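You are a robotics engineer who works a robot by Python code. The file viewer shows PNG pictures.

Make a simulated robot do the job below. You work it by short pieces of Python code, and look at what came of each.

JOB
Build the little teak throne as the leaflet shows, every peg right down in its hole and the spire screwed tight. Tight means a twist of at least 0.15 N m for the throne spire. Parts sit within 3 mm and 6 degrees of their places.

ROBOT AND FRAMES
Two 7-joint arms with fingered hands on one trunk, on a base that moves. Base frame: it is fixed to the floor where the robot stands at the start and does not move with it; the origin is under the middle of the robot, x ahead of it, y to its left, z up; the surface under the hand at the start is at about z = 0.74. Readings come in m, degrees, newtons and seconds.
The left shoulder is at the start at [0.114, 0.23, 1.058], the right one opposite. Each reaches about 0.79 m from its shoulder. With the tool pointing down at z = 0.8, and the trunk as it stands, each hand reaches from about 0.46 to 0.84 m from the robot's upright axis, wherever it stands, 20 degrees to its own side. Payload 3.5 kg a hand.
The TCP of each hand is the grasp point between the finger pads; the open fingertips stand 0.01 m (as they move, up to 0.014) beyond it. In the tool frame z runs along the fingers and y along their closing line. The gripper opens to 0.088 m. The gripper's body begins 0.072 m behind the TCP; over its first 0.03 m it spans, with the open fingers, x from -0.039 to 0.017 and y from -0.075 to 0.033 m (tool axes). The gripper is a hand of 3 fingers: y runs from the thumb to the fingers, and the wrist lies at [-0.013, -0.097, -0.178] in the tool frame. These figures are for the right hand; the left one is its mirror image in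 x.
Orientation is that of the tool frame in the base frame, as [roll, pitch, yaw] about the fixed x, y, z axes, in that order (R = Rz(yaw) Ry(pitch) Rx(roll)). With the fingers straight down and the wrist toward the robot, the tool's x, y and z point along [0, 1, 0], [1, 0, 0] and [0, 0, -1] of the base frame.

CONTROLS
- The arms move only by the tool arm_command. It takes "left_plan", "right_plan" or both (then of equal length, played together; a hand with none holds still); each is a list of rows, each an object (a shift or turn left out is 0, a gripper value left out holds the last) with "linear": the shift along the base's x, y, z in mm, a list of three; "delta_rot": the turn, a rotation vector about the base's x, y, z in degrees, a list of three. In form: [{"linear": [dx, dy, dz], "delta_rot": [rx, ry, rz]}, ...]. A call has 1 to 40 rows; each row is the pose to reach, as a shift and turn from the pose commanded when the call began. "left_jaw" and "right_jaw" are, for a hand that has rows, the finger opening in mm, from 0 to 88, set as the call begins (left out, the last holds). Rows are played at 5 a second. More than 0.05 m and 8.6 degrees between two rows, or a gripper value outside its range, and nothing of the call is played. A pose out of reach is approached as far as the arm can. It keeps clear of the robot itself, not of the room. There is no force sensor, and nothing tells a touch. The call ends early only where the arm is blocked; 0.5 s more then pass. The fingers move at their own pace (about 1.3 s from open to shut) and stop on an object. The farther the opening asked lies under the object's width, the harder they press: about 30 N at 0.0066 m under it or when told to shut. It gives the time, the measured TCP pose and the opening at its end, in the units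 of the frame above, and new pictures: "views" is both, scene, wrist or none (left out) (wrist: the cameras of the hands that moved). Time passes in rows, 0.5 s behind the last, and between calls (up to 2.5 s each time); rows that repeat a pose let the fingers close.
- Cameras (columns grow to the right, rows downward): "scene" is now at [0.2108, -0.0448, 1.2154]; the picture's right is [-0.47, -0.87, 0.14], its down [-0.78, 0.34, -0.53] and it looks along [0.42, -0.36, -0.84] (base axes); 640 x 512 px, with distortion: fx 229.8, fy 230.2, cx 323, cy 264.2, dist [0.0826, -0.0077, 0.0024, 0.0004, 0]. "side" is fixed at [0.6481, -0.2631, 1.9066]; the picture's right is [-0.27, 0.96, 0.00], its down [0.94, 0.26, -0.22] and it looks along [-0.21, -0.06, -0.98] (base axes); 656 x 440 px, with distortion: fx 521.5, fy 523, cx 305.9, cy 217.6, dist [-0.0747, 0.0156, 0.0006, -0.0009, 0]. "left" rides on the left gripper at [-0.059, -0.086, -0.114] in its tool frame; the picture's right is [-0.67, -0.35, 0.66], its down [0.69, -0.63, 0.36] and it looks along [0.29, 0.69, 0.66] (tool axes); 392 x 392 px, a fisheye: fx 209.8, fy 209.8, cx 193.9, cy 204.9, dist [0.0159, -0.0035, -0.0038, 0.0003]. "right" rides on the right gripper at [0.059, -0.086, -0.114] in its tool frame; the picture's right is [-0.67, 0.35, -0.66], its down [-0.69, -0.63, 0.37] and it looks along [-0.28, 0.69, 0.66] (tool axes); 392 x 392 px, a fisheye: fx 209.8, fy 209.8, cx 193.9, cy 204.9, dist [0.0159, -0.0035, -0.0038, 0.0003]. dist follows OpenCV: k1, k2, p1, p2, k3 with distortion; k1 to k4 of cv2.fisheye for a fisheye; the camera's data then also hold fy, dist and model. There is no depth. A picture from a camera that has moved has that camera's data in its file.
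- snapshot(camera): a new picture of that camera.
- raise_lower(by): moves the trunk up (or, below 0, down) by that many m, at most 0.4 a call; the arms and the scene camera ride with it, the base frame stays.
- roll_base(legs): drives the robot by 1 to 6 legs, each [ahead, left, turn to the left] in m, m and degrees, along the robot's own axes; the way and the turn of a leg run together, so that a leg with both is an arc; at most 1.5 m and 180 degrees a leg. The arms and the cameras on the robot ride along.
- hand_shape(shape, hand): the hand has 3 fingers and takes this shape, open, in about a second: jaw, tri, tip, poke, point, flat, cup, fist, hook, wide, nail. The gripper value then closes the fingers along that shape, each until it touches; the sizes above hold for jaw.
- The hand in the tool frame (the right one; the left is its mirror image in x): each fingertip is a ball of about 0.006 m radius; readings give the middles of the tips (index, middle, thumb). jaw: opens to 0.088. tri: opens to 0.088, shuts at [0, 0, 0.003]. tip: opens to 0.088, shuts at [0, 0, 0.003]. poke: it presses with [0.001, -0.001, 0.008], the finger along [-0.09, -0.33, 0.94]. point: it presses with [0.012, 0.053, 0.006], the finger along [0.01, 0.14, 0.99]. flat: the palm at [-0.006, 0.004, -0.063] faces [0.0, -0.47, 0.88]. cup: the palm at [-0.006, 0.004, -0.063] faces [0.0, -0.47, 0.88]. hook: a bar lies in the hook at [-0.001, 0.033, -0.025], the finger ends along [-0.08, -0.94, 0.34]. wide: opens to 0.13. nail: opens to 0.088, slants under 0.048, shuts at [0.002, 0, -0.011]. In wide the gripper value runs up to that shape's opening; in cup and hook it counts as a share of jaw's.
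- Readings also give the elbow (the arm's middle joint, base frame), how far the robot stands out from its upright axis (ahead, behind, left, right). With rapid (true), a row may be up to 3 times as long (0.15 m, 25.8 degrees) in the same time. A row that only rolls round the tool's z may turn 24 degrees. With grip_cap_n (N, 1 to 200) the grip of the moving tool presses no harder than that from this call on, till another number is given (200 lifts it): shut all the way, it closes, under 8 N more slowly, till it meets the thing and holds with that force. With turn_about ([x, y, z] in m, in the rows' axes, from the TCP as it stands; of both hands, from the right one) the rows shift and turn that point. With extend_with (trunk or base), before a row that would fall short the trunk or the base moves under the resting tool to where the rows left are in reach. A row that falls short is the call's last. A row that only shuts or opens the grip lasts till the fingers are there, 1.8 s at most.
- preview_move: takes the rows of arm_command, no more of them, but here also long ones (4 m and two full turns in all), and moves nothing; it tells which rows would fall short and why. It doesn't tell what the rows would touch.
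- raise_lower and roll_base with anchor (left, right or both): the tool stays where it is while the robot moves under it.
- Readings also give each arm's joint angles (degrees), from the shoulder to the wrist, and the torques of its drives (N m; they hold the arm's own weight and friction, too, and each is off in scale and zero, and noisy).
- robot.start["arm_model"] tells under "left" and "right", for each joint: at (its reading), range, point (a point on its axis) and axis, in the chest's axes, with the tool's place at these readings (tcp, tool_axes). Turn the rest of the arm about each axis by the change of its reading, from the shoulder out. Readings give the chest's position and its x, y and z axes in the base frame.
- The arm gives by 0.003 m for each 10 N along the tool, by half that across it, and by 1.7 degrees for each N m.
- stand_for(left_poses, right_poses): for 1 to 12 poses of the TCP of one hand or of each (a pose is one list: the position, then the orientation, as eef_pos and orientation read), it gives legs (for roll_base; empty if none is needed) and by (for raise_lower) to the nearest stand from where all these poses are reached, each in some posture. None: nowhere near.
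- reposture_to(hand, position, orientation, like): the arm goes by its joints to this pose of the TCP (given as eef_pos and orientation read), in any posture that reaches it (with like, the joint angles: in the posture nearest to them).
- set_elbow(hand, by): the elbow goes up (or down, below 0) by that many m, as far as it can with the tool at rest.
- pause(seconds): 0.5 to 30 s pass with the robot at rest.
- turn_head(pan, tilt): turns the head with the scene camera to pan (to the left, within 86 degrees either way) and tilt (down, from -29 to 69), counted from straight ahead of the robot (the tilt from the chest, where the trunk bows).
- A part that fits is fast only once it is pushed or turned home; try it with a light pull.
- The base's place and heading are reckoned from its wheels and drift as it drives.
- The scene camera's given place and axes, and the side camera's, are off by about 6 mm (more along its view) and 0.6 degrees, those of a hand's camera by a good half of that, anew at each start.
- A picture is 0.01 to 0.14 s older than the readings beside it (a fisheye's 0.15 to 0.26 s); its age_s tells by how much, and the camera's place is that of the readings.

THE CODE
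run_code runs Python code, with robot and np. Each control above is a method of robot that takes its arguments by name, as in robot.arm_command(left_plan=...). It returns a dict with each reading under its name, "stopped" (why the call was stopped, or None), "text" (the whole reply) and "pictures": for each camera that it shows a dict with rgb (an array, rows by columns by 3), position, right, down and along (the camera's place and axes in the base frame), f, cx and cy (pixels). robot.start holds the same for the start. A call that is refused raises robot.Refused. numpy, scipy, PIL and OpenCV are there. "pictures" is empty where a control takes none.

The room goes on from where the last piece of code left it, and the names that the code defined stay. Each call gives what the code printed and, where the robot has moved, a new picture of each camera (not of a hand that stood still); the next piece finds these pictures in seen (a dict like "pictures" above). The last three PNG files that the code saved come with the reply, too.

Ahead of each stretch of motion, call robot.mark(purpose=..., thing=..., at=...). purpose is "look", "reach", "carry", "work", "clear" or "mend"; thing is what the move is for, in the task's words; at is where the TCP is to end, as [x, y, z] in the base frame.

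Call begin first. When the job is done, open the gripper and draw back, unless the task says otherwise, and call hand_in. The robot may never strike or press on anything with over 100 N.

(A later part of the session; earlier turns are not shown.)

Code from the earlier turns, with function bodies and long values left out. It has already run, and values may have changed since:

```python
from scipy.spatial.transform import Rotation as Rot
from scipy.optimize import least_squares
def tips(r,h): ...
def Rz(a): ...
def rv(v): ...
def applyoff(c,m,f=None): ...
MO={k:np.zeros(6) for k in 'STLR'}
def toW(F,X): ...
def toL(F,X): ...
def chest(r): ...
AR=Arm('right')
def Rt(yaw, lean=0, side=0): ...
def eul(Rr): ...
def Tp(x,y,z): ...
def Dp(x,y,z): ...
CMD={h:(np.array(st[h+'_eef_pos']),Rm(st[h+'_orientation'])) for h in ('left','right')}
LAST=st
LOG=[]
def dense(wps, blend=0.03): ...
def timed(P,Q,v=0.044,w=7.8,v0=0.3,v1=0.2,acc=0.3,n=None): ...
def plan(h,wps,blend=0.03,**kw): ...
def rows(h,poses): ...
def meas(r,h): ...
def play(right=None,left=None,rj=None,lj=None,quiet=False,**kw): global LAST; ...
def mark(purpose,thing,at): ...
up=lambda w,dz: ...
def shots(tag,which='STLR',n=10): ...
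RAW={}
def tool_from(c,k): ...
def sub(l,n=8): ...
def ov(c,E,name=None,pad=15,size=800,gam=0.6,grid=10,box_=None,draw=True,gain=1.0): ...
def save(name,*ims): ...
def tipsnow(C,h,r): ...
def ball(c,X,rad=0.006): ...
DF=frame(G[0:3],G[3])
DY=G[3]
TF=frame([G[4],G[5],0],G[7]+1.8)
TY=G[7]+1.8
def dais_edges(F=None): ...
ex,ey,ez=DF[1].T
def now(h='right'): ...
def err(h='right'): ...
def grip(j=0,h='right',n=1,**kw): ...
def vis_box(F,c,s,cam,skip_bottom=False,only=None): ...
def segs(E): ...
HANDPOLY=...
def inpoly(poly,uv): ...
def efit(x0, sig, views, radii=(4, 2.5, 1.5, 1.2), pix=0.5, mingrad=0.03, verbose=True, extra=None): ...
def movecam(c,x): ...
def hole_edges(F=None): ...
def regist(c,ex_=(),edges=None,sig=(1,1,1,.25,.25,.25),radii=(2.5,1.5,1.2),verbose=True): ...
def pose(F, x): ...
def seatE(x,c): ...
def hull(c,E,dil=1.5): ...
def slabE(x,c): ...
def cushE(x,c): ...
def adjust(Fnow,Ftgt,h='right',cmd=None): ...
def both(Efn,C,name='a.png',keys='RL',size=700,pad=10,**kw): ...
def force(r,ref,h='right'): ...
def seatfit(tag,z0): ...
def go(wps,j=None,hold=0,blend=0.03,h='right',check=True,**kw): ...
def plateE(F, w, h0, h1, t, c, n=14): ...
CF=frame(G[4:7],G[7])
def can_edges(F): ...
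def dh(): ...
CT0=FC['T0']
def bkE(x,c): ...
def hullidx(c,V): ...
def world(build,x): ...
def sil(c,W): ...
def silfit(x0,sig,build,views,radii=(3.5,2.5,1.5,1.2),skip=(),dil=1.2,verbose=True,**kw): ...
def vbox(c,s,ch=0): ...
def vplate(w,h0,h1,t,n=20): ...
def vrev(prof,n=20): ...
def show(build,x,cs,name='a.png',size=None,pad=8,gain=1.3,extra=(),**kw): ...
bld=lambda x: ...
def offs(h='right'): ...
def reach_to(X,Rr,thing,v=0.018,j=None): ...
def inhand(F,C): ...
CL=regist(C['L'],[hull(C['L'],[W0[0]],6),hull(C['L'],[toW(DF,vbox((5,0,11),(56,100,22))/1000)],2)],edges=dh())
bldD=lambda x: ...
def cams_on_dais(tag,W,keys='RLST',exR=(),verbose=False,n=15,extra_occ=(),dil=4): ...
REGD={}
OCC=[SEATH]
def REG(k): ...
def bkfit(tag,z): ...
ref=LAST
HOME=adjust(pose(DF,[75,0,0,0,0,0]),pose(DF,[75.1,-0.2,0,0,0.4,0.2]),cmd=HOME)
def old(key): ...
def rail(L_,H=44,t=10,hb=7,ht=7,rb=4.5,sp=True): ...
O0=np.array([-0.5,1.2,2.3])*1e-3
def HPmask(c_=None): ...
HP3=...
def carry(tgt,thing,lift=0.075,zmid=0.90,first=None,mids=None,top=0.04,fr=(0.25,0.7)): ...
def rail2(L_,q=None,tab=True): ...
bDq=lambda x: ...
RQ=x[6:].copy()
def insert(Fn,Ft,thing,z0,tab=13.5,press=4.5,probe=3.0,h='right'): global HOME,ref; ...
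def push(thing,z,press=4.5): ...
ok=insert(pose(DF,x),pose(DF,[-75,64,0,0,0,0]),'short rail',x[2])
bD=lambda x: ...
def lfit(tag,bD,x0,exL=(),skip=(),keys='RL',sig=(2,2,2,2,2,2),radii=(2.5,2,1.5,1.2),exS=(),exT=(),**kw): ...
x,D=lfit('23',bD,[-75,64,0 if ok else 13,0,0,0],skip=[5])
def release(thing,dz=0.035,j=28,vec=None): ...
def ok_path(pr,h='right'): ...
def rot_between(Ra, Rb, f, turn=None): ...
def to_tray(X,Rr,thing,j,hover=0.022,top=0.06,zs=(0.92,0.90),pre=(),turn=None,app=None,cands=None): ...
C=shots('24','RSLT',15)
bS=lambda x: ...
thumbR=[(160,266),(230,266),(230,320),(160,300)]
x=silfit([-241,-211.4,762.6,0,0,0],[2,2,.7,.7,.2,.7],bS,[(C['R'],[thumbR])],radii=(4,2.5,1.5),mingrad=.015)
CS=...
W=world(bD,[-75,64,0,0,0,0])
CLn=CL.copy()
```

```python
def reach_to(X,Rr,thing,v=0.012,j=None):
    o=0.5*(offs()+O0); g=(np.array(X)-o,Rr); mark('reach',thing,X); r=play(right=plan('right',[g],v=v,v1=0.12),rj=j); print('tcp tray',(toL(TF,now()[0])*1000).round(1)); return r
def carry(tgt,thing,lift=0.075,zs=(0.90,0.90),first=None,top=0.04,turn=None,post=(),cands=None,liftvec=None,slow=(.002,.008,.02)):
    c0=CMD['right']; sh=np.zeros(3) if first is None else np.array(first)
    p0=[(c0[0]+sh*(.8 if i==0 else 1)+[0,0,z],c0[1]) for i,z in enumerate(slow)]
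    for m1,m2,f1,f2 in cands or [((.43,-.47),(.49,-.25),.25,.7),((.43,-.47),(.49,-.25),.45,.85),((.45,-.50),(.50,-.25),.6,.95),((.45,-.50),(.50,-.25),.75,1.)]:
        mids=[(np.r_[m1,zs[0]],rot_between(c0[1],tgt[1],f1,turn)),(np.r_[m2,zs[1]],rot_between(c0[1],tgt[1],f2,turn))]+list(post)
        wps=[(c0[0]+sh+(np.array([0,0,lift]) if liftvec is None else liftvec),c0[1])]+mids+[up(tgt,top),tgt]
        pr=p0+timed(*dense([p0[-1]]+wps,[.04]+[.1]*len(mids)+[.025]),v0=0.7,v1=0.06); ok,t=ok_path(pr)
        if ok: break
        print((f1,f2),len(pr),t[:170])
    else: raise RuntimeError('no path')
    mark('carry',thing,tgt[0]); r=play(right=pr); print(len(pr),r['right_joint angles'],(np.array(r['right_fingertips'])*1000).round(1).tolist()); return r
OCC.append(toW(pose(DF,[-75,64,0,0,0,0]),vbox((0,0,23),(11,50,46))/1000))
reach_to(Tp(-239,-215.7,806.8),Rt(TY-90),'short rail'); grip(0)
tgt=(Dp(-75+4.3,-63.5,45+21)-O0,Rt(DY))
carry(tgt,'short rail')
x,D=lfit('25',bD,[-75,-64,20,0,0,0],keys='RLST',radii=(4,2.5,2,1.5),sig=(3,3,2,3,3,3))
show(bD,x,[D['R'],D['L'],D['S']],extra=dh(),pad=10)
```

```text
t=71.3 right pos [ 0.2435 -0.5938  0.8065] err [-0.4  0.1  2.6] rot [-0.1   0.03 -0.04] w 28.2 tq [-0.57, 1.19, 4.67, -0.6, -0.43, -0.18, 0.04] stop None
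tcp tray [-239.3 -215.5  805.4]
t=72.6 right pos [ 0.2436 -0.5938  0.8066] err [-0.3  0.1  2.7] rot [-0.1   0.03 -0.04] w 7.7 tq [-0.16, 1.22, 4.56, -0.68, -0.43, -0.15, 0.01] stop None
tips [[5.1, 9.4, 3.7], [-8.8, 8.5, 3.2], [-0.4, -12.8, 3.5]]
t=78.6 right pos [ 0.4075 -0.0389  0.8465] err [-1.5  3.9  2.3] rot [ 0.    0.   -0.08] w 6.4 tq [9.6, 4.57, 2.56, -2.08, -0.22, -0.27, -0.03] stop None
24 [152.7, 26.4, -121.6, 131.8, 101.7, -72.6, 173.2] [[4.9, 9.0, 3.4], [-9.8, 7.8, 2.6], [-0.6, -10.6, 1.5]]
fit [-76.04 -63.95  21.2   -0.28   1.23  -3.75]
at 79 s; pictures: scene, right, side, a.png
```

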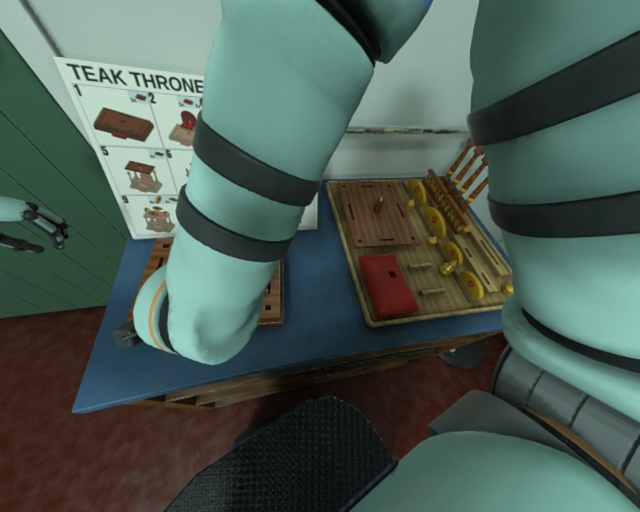

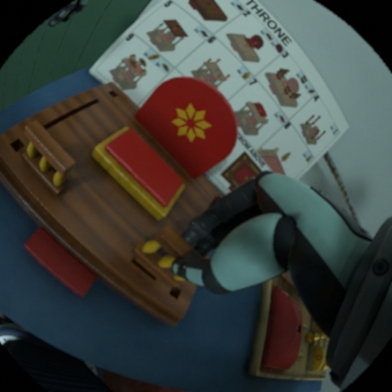

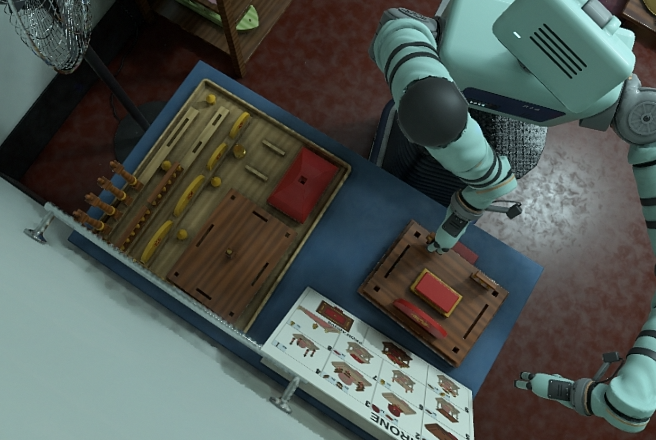

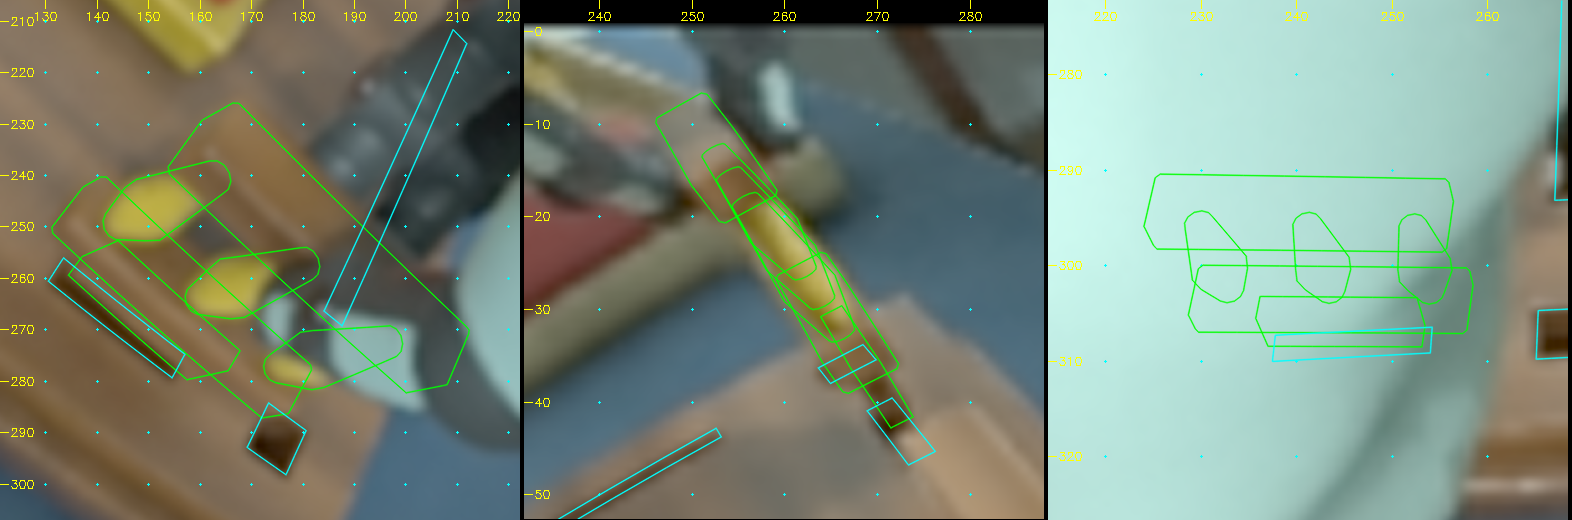

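```python
x,D=lfit('25',bD,x,keys='RLT',radii=(2.5,2,1.5,1.2),sig=(3,3,2,3,3,3),verbose=True)
show(bD,x,[D['R'],D['L']],extra=dh(),pad=8,size=700)
for k in 'RL': n_,c_=REGD[k+'25']; a=applyoff(n_,MO[k]); print(k,(c_.p-a.p)*1000,Rot.from_matrix(c_.R@a.R.T).as_rotvec(degrees=True))
```

```text
fit [-76.04 -63.98  21.29  -0.34   1.36  -3.96]
R [-0.4493  0.3741  2.1115] [ 0.1412 -0.1476 -0.2319]
L [0.1057 0.2906 0.4502] [-0.0072 -0.052  -0.0733]
at 79 s; pictures: a.png
```

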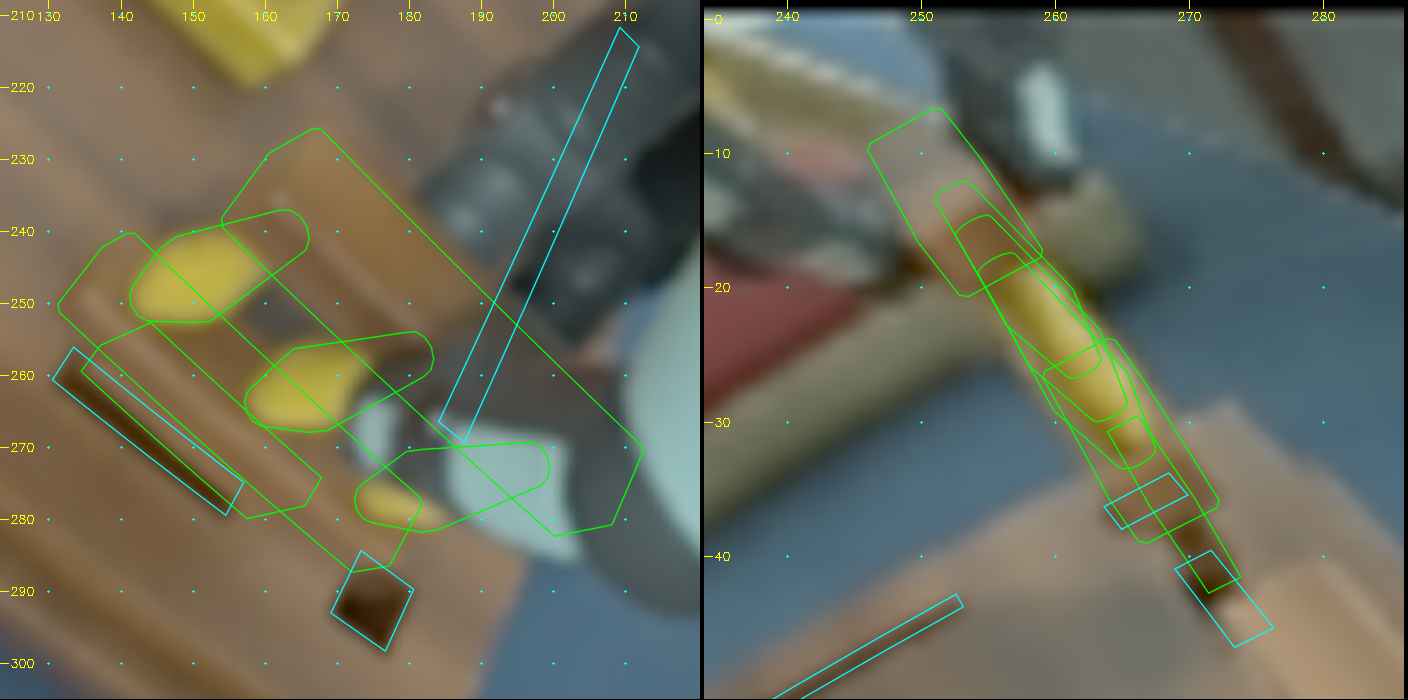

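```python
def trim(x,tgt,z,thing,F=None,v=0.004):
    F=F or DF; t=np.array(tgt,float); t[2]+=z
    w=adjust(pose(F,x),pose(F,t)); mark('carry',thing,w[0]); return play(right=plan('right',[w],v=v,w=3,v0=.6,v1=0.15))
T_=[-75,-64,0,0,0,0]
trim(x,T_,17,'short rail')
x,D=lfit('26',bD,[-75,-64,17,0,0,0],keys='RLT')
show(bD,x,[D['R'],D['L']],extra=dh(),pad=8,size=500)
ok=insert(pose(DF,x),pose(DF,T_),'short rail',x[2])
x,D=lfit('27',bD,[-75,-64,0 if ok else 13,0,0,0],keys='RLT',skip=[5])
show(bD,x,[D['R'],D['L']],'b.png',pad=8,size=500)
```

```text
t=79.9 right pos [ 0.4073 -0.0424  0.8426] err [-1.8  0.3  2.6] rot [-0.29  0.07  0.06] w 6.4 tq [8.44, 5.18, 1.38, -2.04, -0.19, -0.24, 0.03] stop None
fit [-74.79 -65.08  17.76   0.26   0.05   1.56]
t=81.2 right pos [ 0.4091 -0.0397  0.8354] err [-0.3  1.9  2.6] rot [0.01 0.1  0.12] w 6.4 tq [7.8, 6.6, 0.45, -2.09, -0.21, -0.32, 0.01] stop None
probe F [ 2.59 -2.44  0.6   0.38  0.47  0.17] dz 0.1
t=81.5 right pos [ 0.4088 -0.0393  0.835 ] err [-0.6  2.3 17.2] rot [-0.09  0.14  0.12] w 6.4 tq [7.94, 5.86, 0.59, -2.07, -0.2, -0.3, 0.04] stop None
press F [ 2.12 -1.76 -0.54  0.26  0.25  0.1 ]
fit [-74.9  -64.94   2.34  -1.4    0.22   0.39]
at 82 s; pictures: scene, right, side, a.png, b.png
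```

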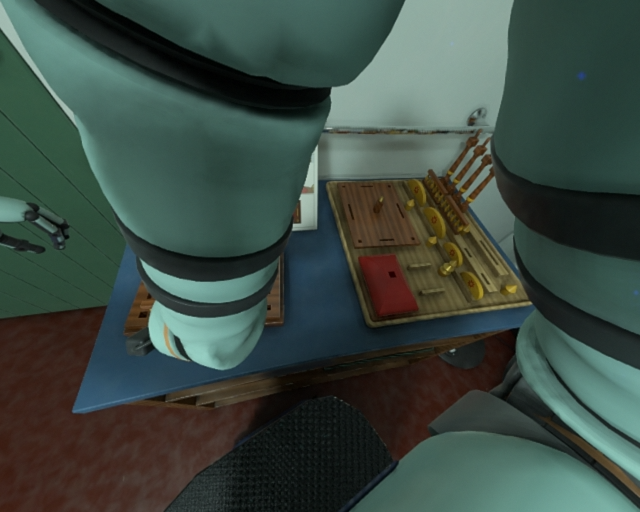

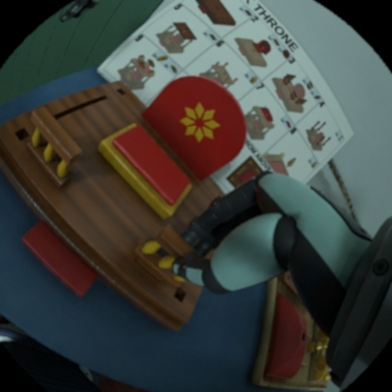

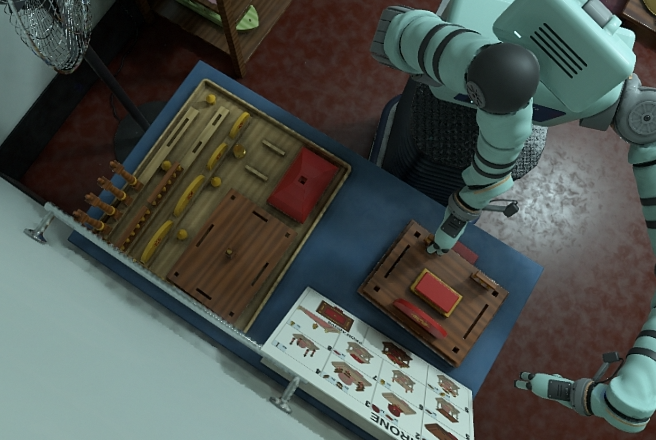

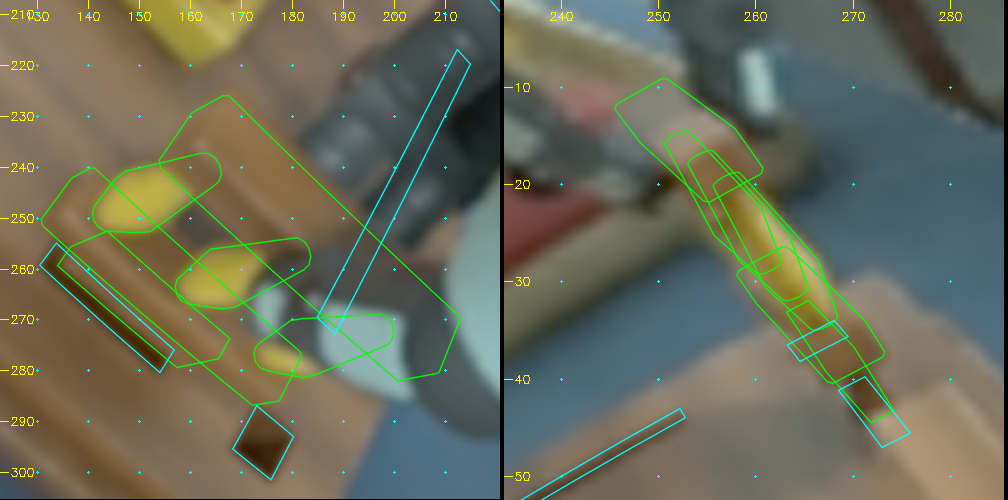

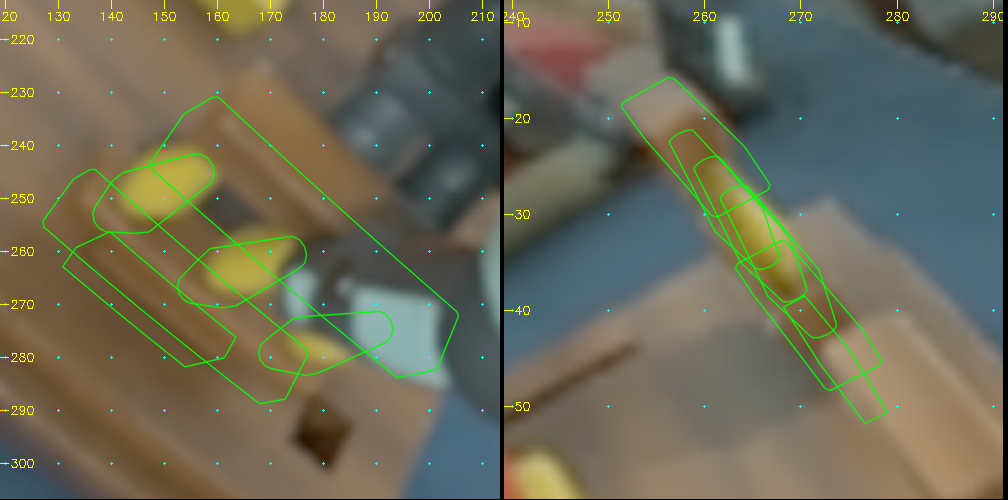

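```python
print(LAST['text']); print(LOG[-2][0]['text'])
for rr,_ in LOG[-4:]: print(rr['right_joint angles'],rr['right_elbow'])
def pvraw(lst):
    r=robot.preview_move(right_plan=[{'linear':list(map(float,l[:3])),'delta_rot':list(map(float,l[3:]))} for l in lst]); print(r['text'])
pvraw([(0,0,0,0,0,0)]); print(tips(LAST,'right').round(4))
pvraw([(0,0,-5,0,0,0),(0,0,-14,0,0,0)])
```

```text
time: 81.5
left_eef_pos: [0.6299, 0.2017, 0.8282]
left_orientation: [179.7, 0.0, 7.4]
left_gripper_width: 0.0102
left_shape: jaw
left_fingertips: [[-0.0052, 0.0102, 0.0045], [0.0089, 0.0112, 0.0033], [0.0005, -0.0119, 0.0015]]
left_joint angles: [73.8, 51.2, -37.5, 69.4, 127.9, -96.3, -27.4]
left_joint torques: [14.17, 6.28, 5.1, 2.36, 0.32, 0.28, -0.01]
left_elbow: [0.3612, 0.3989, 0.9606]
right_eef_pos: [0.4088, -0.0393, 0.835]
right_orientation: [178.7, 0.1, 69.6]
right_gripper_width: 0.0064
right_shape: jaw
right_fingertips: [[0.0049, 0.009, 0.0034], [-0.0098, 0.0078, 0.0026], [-0.001, -0.0098, 0.0021]]
right_joint angles: [166.2, 11.9, -133.7, 131.7, 93.4, -48.0, 173.0]
right_joint torques: [7.94, 5.86, 0.59, -2.07, -0.2, -0.3, 0.04]
right_elbow: [0.2675, -0.0976, 1.2862]
right hand out of reach, approached as far as the arm can: row 1 (row 1: the arm would meet the robot's body; short by 0.004 m and 0.0 degrees)
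right joints allow a turn about the tool's z of: [0.0, -360.0]
trunk travel left (down, up): [-0.125, 0.33]
robot x, y, heading: [0.0011, 0.001, -0.2]
stands out: [0.687, 0.237, 0.474, 0.3]
chest position: [0.0593, 0.0019, 1.0396]
chest axes: [[0.9588, -0.0004, -0.284], [0.0, 1.0, -0.0013], [0.284, 0.0013, 0.9588]]
head pan, tilt: [-29.4, 43.1]
time: 81.2
left_eef_pos: [0.6299, 0.2019, 0.8282]
left_orientation: [179.7, 0.0, 7.4]
left_gripper_width: 0.0102
left_shape: jaw
left_fingertips: [[-0.0052, 0.0102, 0.0045], [0.0089, 0.0112, 0.0033], [0.0005, -0.0119, 0.0015]]
left_joint angles: [73.8, 51.2, -37.5, 69.3, 127.9, -96.3, -27.4]
left_joint torques: [14.71, 5.44, 4.95, 1.9, 0.29, 0.28, 0.02]
left_elbow: [0.3612, 0.3989, 0.9606]
right_eef_pos: [0.4091, -0.0397, 0.8354]
right_orientation: [178.7, 0.0, 69.6]
right_gripper_width: 0.0064
right_shape: jaw
right_fingertips: [[0.0049, 0.009, 0.0034], [-0.0098, 0.0078, 0.0026], [-0.001, -0.0098, 0.0021]]
right_joint angles: [166.2, 12.0, -133.8, 131.7, 93.3, -47.9, 173.0]
right_joint torques: [7.8, 6.6, 0.45, -2.09, -0.21, -0.32, 0.01]
right_elbow: [0.2666, -0.0967, 1.2848]
right joints allow a turn about the tool's z of: [0.0, -360.0]
trunk travel left (down, up): [-0.125, 0.33]
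robot x, y, heading: [0.0011, 0.001, -0.2]
stands out: [0.687, 0.237, 0.474, 0.3]
chest position: [0.0592, 0.002, 1.0397]
chest axes: [[0.9589, -0.0004, -0.2839], [0.0, 1.0, -0.0015], [0.2839, 0.0014, 0.9588]]
head pan, tilt: [-29.4, 43.1]
[152.7, 26.4, -121.6, 131.8, 101.7, -72.6, 173.2] [0.3316, -0.1744, 1.2644]
[161.3, 19.5, -129.3, 133.3, 94.1, -58.3, 172.5] [0.2938, -0.1356, 1.2824]
[166.2, 12.0, -133.8, 131.7, 93.3, -47.9, 173.0] [0.2666, -0.0967, 1.2848]
[166.2, 11.9, -133.7, 131.7, 93.4, -48.0, 173.0] [0.2675, -0.0976, 1.2862]
every row is in reach
right fingertips at the last pose, as now bent (base frame): [[0.418, -0.04, 0.833], [0.413, -0.052, 0.833], [0.398, -0.039, 0.833]]
[[ 0.419  -0.0379  0.8318]
 [ 0.4127 -0.0512  0.8326]
 [ 0.3993 -0.0368  0.8327]]
right hand would fall short: row 1, 2 (row 1: the arm would meet the robot's body; short by 0.004 m and 0.0 degrees; another posture of the arm reaches the last pose; with extend_with the robot looks for a place from which the rows are in reach)
right fingertips at the last pose, as now bent (base frame): [[0.418, -0.04, 0.819], [0.413, -0.052, 0.819], [0.398, -0.039, 0.819]]
at 82 s; pictures: scene, side
```

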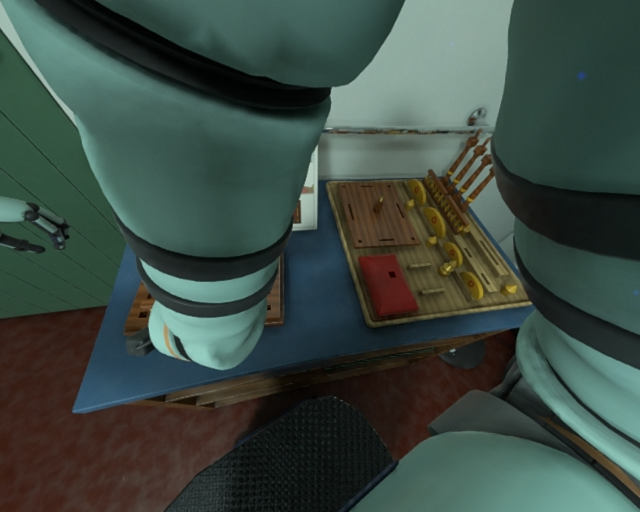

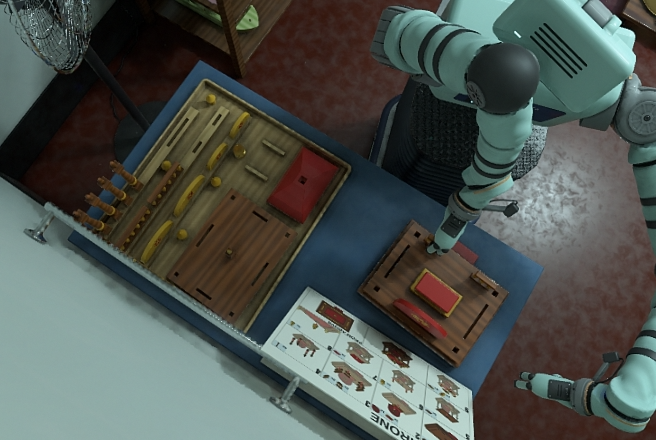

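```python
def pv1(lst,**kw):
    r=robot.preview_move(right_plan=[{'linear':list(map(float,l[:3])),'delta_rot':list(map(float,l[3:]))} for l in lst],**kw); return r['text'].split('\n')[0][:140]
for rot in ([0,0,1.5],[0,0,3],[0,0,5],list(ex*2),list(-ex*2),list(ey*2),list(-ey*2)):
    rot=np.array(rot,float); print(rot,pv1([np.r_[0,0,-1,rot*.7],np.r_[0,0,-4,rot],np.r_[0,0,-9,rot],np.r_[0,0,-14,rot]]))
ch=chest(LAST); q=np.array(LAST['right_joint angles']); X,Rr,_,_=AR.fk(q,ch)
for sgn in (1,-1):
    qq=q.copy(); 
    for i in range(12):
        for k in range(10):
            J,x_,R_=AR.jac(qq,ch); n=np.linalg.svd(J)[2][-1]; 
            if i==0 and k==0: n*=sgn*np.sign(n[5])
            else: n*=np.sign(n@nprev)
            nprev=n; e=np.r_[X-x_,Rot.from_matrix(Rr@R_.T).as_rotvec()]; qq=qq+n*1.5+np.degrees(np.linalg.pinv(J)@e)
        print(sgn,qq.round(0),AR.fk(qq,ch)[2][3].round(2))
```

```text
[0.  0.  1.5] right hand would fall short: row 2, 3, 4 (row 2: the arm would meet the robot's body; short by 0.003 m and 1.0 degrees; another posture of t
[0. 0. 3.] right hand would fall short: row 2, 3, 4 (row 2: joint 7 at its end (1 is at the shoulder); short by 0.004 m and 2.0 degrees; another postur
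[0. 0. 5.] right hand would fall short: row 2, 3, 4 (row 2: joint 7 at its end (1 is at the shoulder); short by 0.003 m and 1.0 degrees; another postur
[ 1.8421 -0.7789 -0.    ] right hand would fall short: row 2, 3, 4 (row 2: joint 7 at its end (1 is at the shoulder); short by 0.004 m and 2.0 degrees; another postur
[-1.8421  0.7789  0.    ] every row is in reach
[0.7789 1.8421 0.    ] every row is in reach
[-0.7789 -1.8421 -0.    ] right hand would fall short: row 2, 3, 4 (row 2: joint 7 at its end (1 is at the shoulder); short by 0.004 m and 2.0 degrees; another postur
1 [ 172.    5. -138.  131.   92.  -37.  172.] [ 0.23 -0.06  1.29]
1 [ 178.   -2. -141.  131.   90.  -26.  172.] [ 0.2  -0.03  1.28]
1 [ 184.   -9. -144.  131.   88.  -14.  172.] [ 0.17 -0.    1.26]
1 [ 189.  -15. -146.  130.   82.   -5.  177.] [0.14 0.02 1.25]
1 [ 190.  -17. -146.  130.   72.   -2.  187.] [0.13 0.02 1.24]
1 [ 191.  -18. -146.  130.   61.   -2.  197.] [0.13 0.02 1.24]
1 [ 191.  -18. -146.  130.   50.   -1.  208.] [0.13 0.02 1.24]
1 [ 191.  -19. -146.  130.   40.   -1.  218.] [0.13 0.03 1.24]
1 [ 191.  -19. -146.  130.   29.   -1.  229.] [0.13 0.03 1.23]
1 [ 191.  -19. -146.  130.   19.   -1.  239.] [0.13 0.03 1.23]
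1 [ 191.  -19. -146.  130.    8.   -1.  250.] [0.13 0.03 1.23]
1 [ 192.  -19. -146.  130.   -3.   -1.  261.] [0.13 0.03 1.23]
-1 [ 160.   18. -129.  132.   95.  -59.  174.] [ 0.3  -0.13  1.28]
-1 [ 153.   23. -124.  132.   97.  -70.  175.] [ 0.33 -0.16  1.26]
-1 [ 146.   28. -118.  133.   98.  -81.  177.] [ 0.35 -0.18  1.24]
-1 [ 139.   31. -112.  133.  100.  -92.  178.] [ 0.38 -0.21  1.21]
-1 [ 131.   34. -106.  133.  103. -102.  180.] [ 0.39 -0.23  1.18]
-1 [ 124.   36.  -99.  133.  105. -113.  183.] [ 0.4  -0.25  1.15]
-1 [ 116.   37.  -93.  133.  109. -123.  186.] [ 0.41 -0.26  1.12]
-1 [ 110.   37.  -87.  133.  113. -134.  189.] [ 0.42 -0.27  1.08]
-1 [ 104.   36.  -82.  133.  118. -145.  194.] [ 0.42 -0.27  1.05]
-1 [  99.   35.  -78.  133.  124. -155.  200.] [ 0.42 -0.28  1.03]
-1 [  96.   34.  -75.  133.  131. -165.  207.] [ 0.42 -0.28  1.01]
-1 [  94.   34.  -74.  133.  139. -175.  215.] [ 0.42 -0.28  1.01]
at 82 s; pictures: scene, side
```

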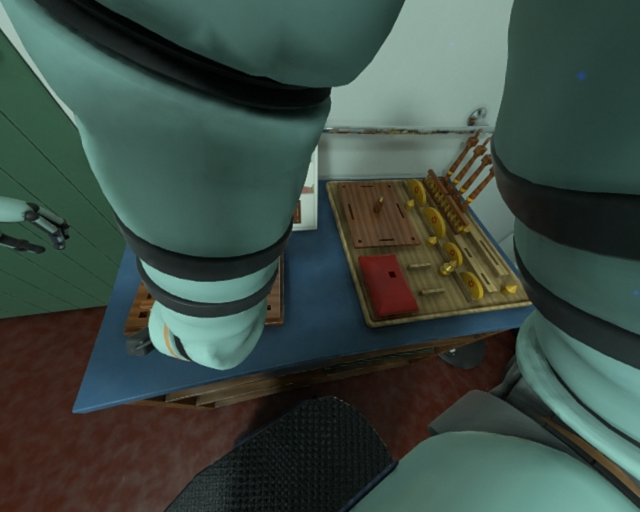

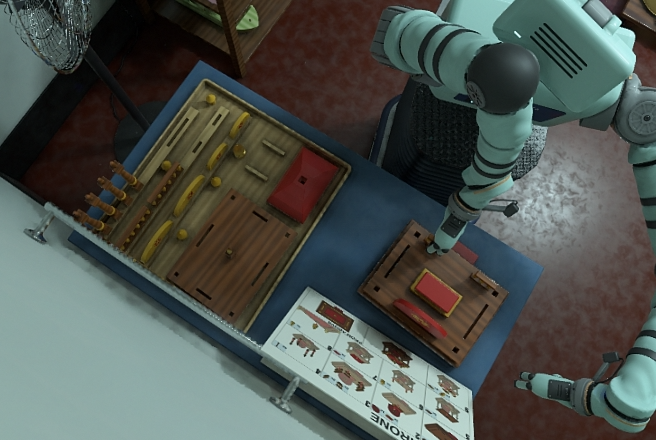

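```python
CMD['right']=LOG[-2][1]['right']
_play=play
def play(right=None,left=None,check=True,**kw):
    if check:
        for h,p in (('right',right),('left',left)):
            if p is not None and not(len(p)==1 and p[0] is CMD[h]):
                ok,t=ok_path(p,h)
                if not ok: raise RuntimeError('PREVIEW '+t)
    r=_play(right=right,left=left,**kw)
    if 'out of reach' in r['text']: print([l for l in r['text'].split('\n') if 'out of reach' in l]); raise RuntimeError('short')
    return r
c0=CMD['right']; ref=LAST
pr=[(c0[0]+[0,0,-z/1000],rv(np.radians(a)*ey)@c0[1]) for z,a in ((1,1.5),(4,2.2),(8,2.4),(12,2.5),(15,2.6))]
mark('mend','short rail',pr[-1][0]); r=play(right=pr); print(force(r,ref),r['right_joint angles'])
x,D=lfit('27',bD,[-75,-64,0,0,0,0],keys='RLT',skip=[5],radii=(4,2.5,2,1.5))
show(bD,x,[D['R'],D['L']],'b.png',pad=8,size=600)
```

```text
t=83.0 right pos [ 0.4088 -0.0404  0.8233] err [-0.6  1.2  5.5] rot [-0.13  0.05  0.02] w 6.5 tq [7.37, 4.91, 1.36, -1.62, -0.2, 0.2, 0.03] stop None
[-1.69  1.47 -2.62  0.   -0.09  0.02] [160.2, 15.7, -132.1, 131.0, 92.7, -52.4, 172.7]
fit [-73.66 -63.37   1.91   0.03  -2.11   1.39]
at 83 s; pictures: scene, right, side, b.png
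```

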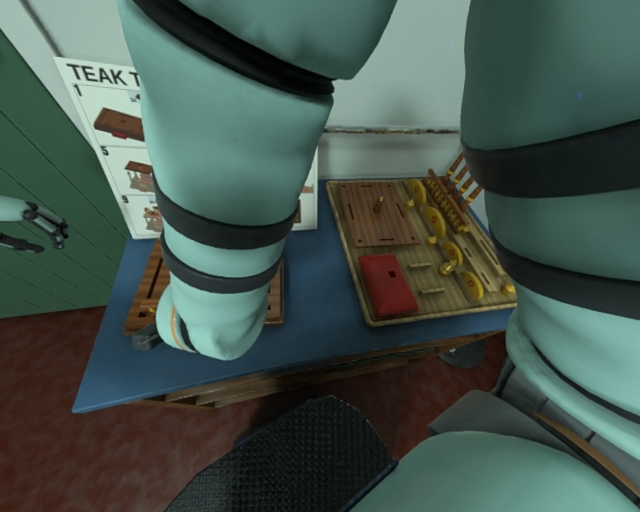

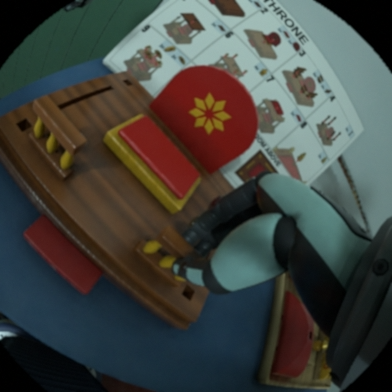

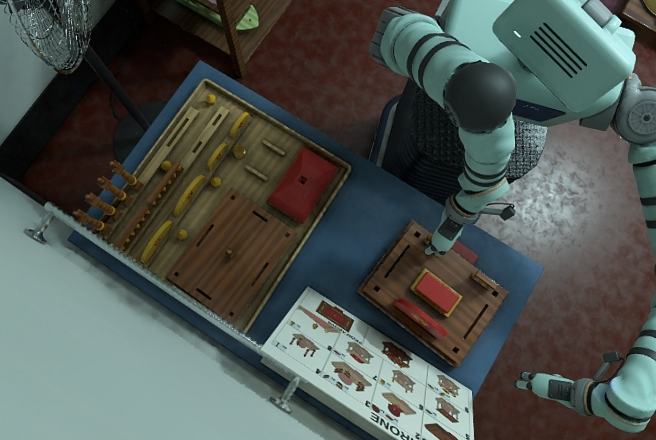

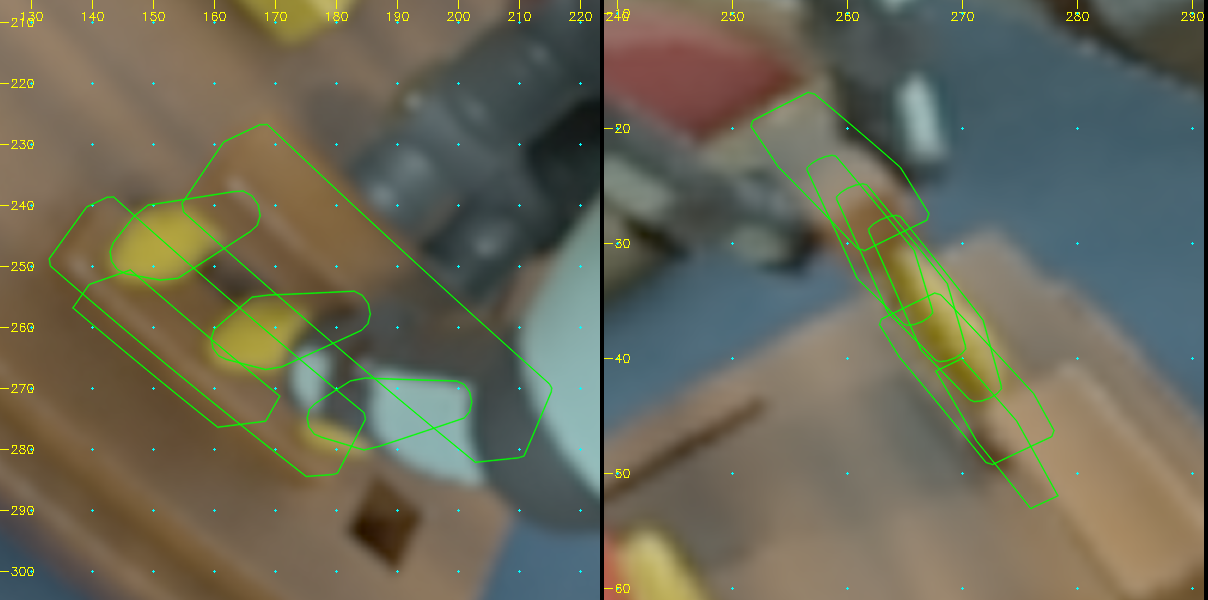

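```python
c0=CMD['right']; w=(c0[0]+[0,0,0.042],rv(np.radians(8)*ey)@c0[1]); mark('clear','short rail',w[0])
r=go([w],j=28,hold=2,v1=0.6); print(r['right_joint angles'],r['right_elbow'])
r=to_tray(Tp(-45,-215.3,807),Rt(TY-90),'long rail',26,zs=(0.90,0.90),cands=[((.50,-.25),(.48,-.47),.3,.75),((.50,-.25),(.48,-.47),.15,.6),((.51,-.25),(.48,-.50),.05,.4)])
C=shots('28','RSLT',15)
bS=lambda x:(pose(TF,x),rail2(109.6,tab=False))
x=silfit([-46,-211.4,762.6,0,0,0],[2,2,.7,.7,.2,.7],bS,[(C['R'],[thumbR,HANDPOLY])],radii=(4,2.5,1.5),mingrad=.015)
OCC.append(toW(pose(DF,[-75,-64,0,0,0,0]),vbox((0,0,23),(11,50,46))/1000))
CS=regist(C['S'],[hull(C['S'],[w_],3) for w_ in OCC],edges=dh()+can_edges(CF),verbose=False); CT=CT0.copy(); CT.img=C['T'].img
for yy in (64,-64): xx=silfit([-75,yy,0,0,0,0],[1,1,3,1,1,1],bD,[(CS,[]),(CT,[])],skip=[5],radii=(2,1.5,1.2),mingrad=.012)
W=world(bD,[-75,-64,0,0,0,0])
save('a.png',ov(C['R'],sil(C['R'],world(bS,x)),size=700,gain=1.6),ov(CS,sil(CS,W),size=500,pad=6)); print(toL(TF,now()[0])*1000,offs()*1000)
```

```text
t=85.5 right pos [ 0.4081 -0.0386  0.861 ] err [-1.3  3.   1.2] rot [-0.19 -0.02 -0.04] w 27.6 tq [10.21, 4.54, 2.59, -2.04, -0.23, -0.09, 0.02] stop None
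[156.3, 32.3, -124.9, 129.8, 105.9, -59.5, 154.0] [0.3163, -0.2054, 1.2796]
t=90.4 right pos [ 0.4279 -0.6505  0.8299] err [-1.6  1.7  3.2] rot [-0.13 -0.07 -0.14] w 26.6 tq [6.86, -1.57, 5.19, -2.15, -0.36, -0.18, -0.04] stop None
19 [121.3, 105.1, -130.3, 89.5, 101.1, -94.1, 146.1]
fit [ -43.69 -211.75  762.66   -0.64   -0.01    0.29]
fit [-75.28  62.85   3.7    0.58  -0.78  -0.35]
fit [-75.02 -63.01   2.62  -0.18  -1.03   0.59]
[ -45.6767 -215.1723  828.3846] [-1.3296  1.6177  2.4423]
at 90 s; pictures: scene, right, side, a.png
```

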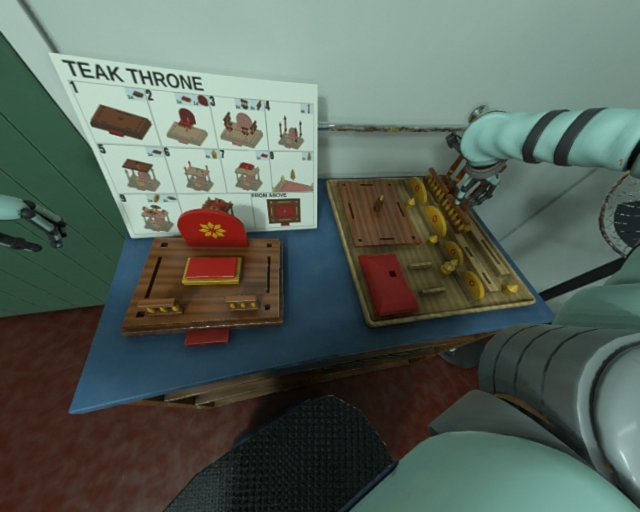

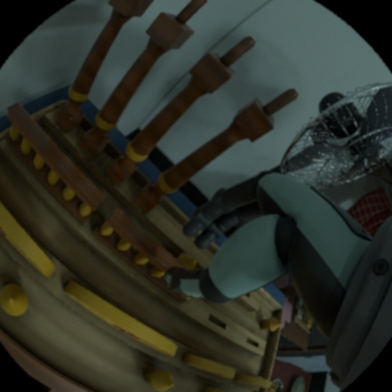

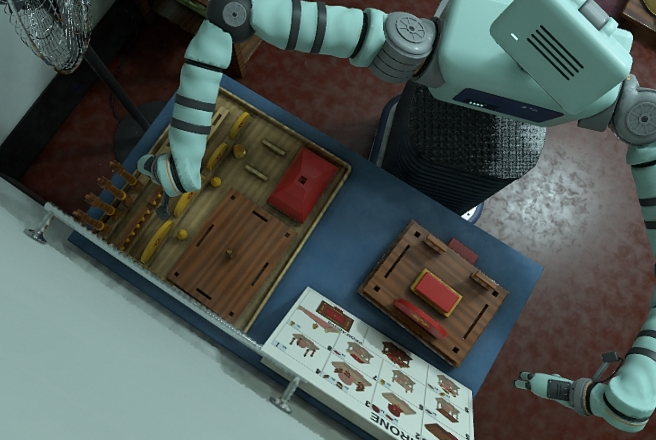

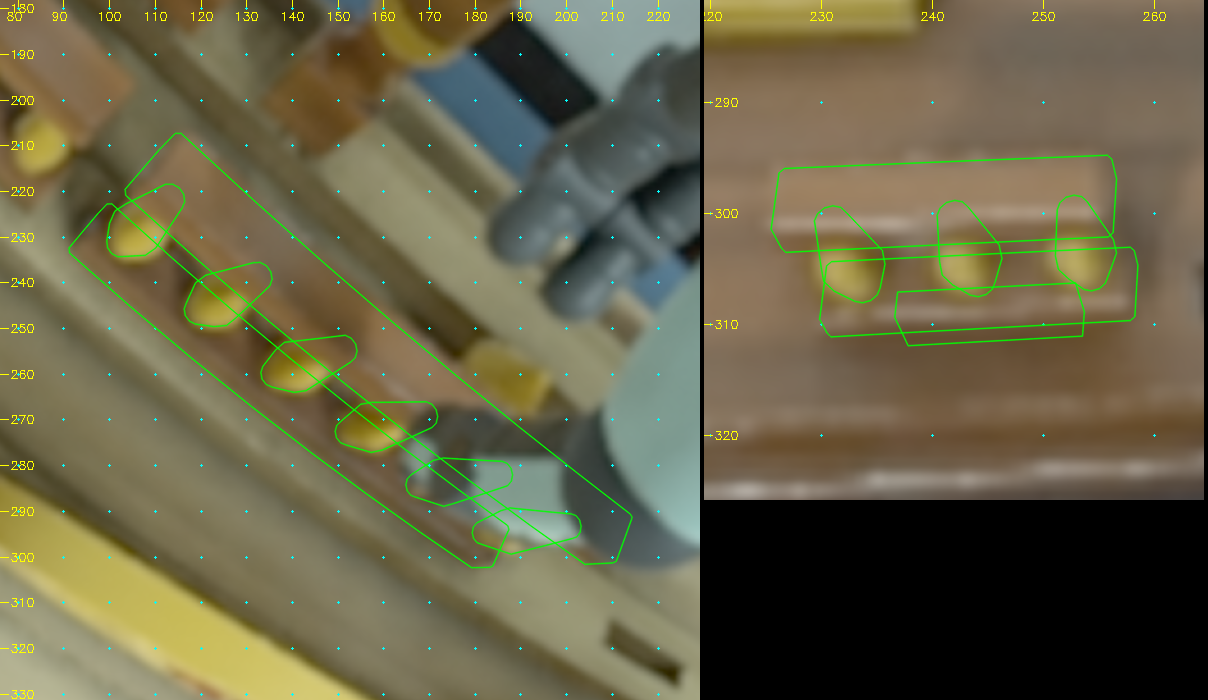

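```python
reach_to(Tp(-43.2,-215.3,807),Rt(TY-90),'long rail'); grip(0)
tgt=(Dp(0,105+3,45+21)-O0,Rt(DY+90))
carry(tgt,'long rail',turn=DY+90-(TY-90),zs=(0.91,0.92),post=[(Dp(-8,0,135),Rt(DY+72))],cands=[((.46,-.47),(.48,-.25),.25,.6),((.46,-.47),(.48,-.25),.35,.7)])
bL=lambda x:(pose(DF,x),rail2(109.6))
x,D=lfit('29',bL,[0,105,21,0,0,0],keys='RLST',radii=(5,3,2,1.5),sig=(3,3,2,3,3,4))
show(bL,x,[D['R'],D['L']],extra=dh(),pad=10)
```

```text
t=91.7 right pos [ 0.4315 -0.6526  0.8077] err [-0.1  0.4  3.1] rot [-0.13 -0.07 -0.14] w 26.6 tq [7.15, 1.26, 4.68, -2.05, -0.44, -0.14, -0.02] stop None
tcp tray [ -41.7 -215.5  806.1]
t=93.0 right pos [ 0.4315 -0.6528  0.8078] err [-0.1  0.2  3.2] rot [-0.13 -0.07 -0.14] w 8.4 tq [7.26, 1.48, 4.95, -1.79, -0.35, -0.23, 0.01] stop None
tips [[4.6, 8.3, 3.6], [-8.7, 10.7, 2.5], [-0.1, -14.4, 2.8]]
t=99.8 right pos [0.539  0.0919 0.8491] err [-1.9  4.3  4.9] rot [ 0.09 -0.04 -0.08] w 7.4 tq [14.67, 4.81, 6.41, -1.12, -0.1, 0.31, 0.04] stop None
31 [112.1, 36.6, -89.5, 91.6, 102.5, -46.3, 27.0] [[6.8, 8.0, 4.3], [-8.9, 8.7, 2.0], [0.7, -11.4, 2.7]]
fit [ -1.45 106.17  22.44   0.82   0.46   1.72]
at 100 s; pictures: scene, right, side, a.png
```

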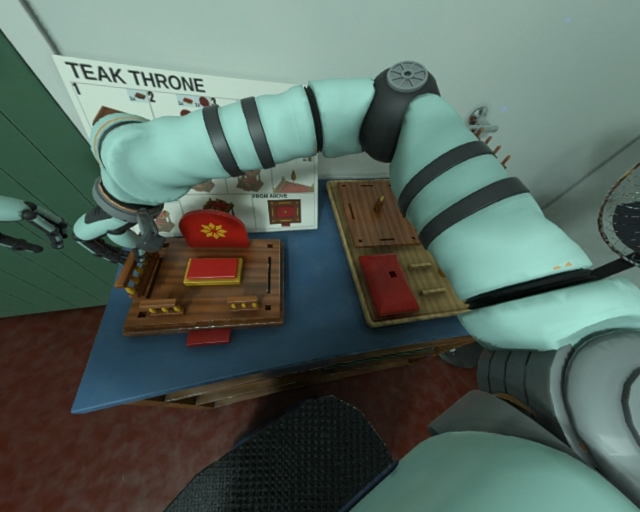

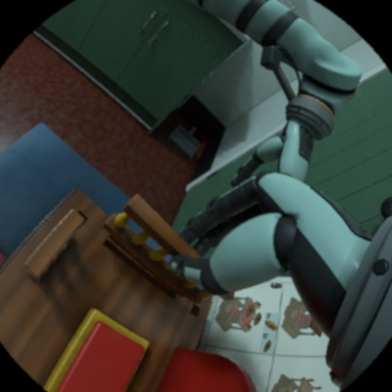

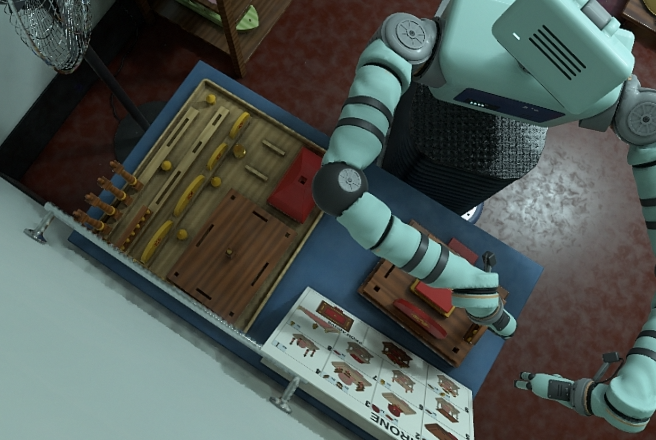

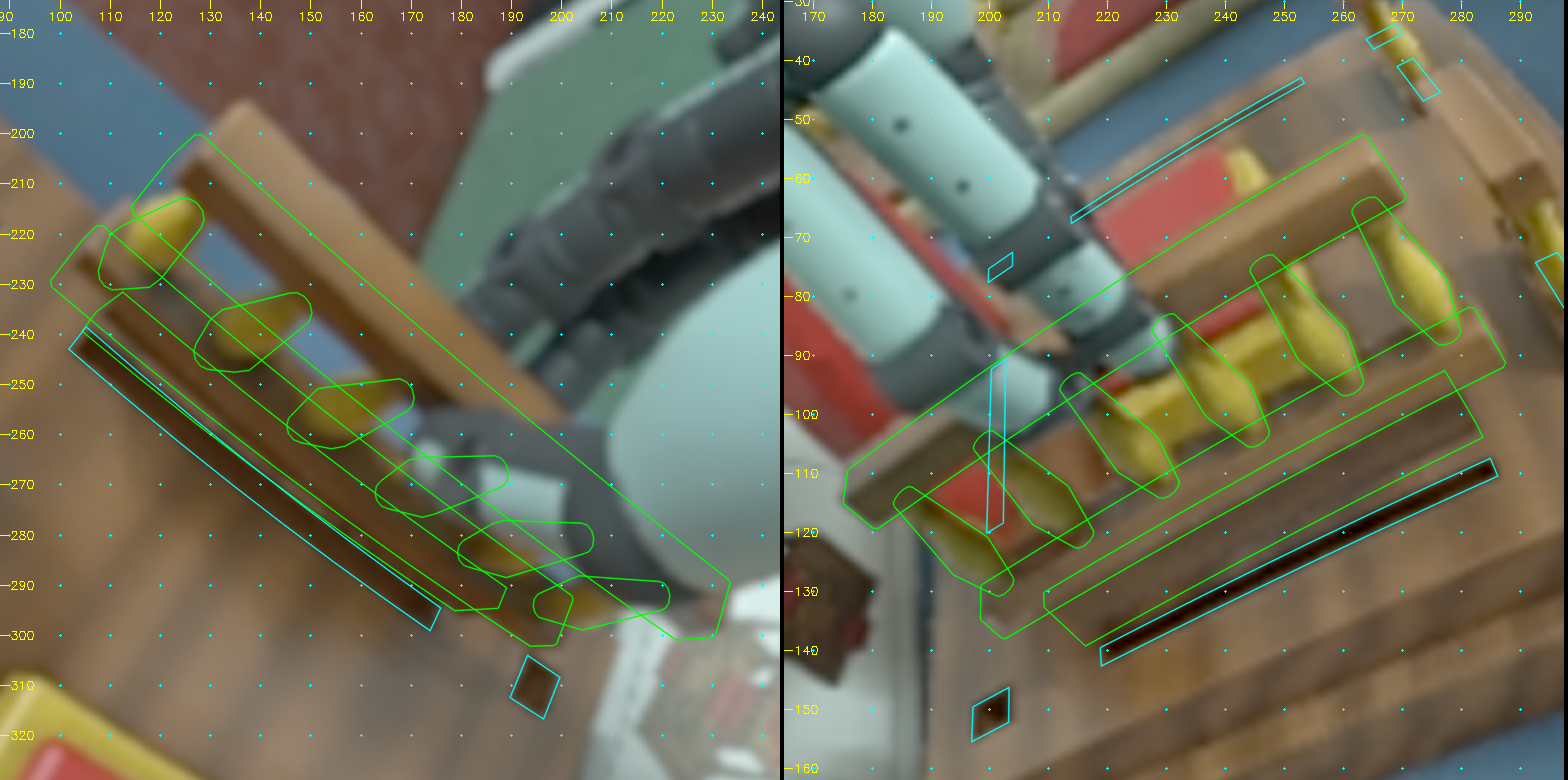

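```python
def ptfit(x0,pts,F=None,sig=(5,5,5,8,8,8)):
    F=F or DF; x0=np.array(x0,float)
    def res(x):
        Fp=pose(F,x); return np.r_[np.concatenate([c.proj(toW(Fp,np.array(X)/1000))[0]-uv for c,X,uv in pts]),(x-x0)/np.array(sig)]
    s=least_squares(res,x0); print('pt',s.x.round(2),np.abs(s.fun[:-6]).max().round(1)); return s.x
H=45.5
x=ptfit(x[:6],[(D['R'],(-54.8,5.3,H),(137,193.5)),(D['R'],(-54.8,-5.3,H),(126.5,204)),(D['R'],(-54.8,-5.3,H-9),(123,209.5)),(D['L'],(-54.8,-5.3,H),(263,52.5)),(D['L'],(54.8,5.3,H),(176,114)),(D['L'],(-54.8,5.3,0),(287,92)),(D['L'],(54.8,5.3,0),(202,138))])
x,D=lfit('29',bL,x,keys='RLS',radii=(3,2,1.5),sig=(3,3,3,3,3,4))
show(bL,x,[D['R'],D['L']],extra=dh(),pad=10); show(bL,x,[D['S']],'b.png',size=500,extra=dh())
for k in 'RL': n_,c_=REGD[k+'29']; a=applyoff(n_,MO[k]); print(k,(c_.p-a.p)*1000,Rot.from_matrix(c_.R@a.R.T).as_rotvec(degrees=True))
```

```text
pt [ -1.57 107.49  23.54   0.91   2.61  -3.  ] 1.8
fit [ -2.45 107.74  24.66  -1.71   1.59  -1.02]
R [-0.5121 -0.5702  0.3645] [-0.1239 -0.0009 -0.0268]
L [ 0.0706 -0.1851  2.0453] [-0.2806  0.0334  0.0441]
at 100 s; pictures: a.png, b.png
```

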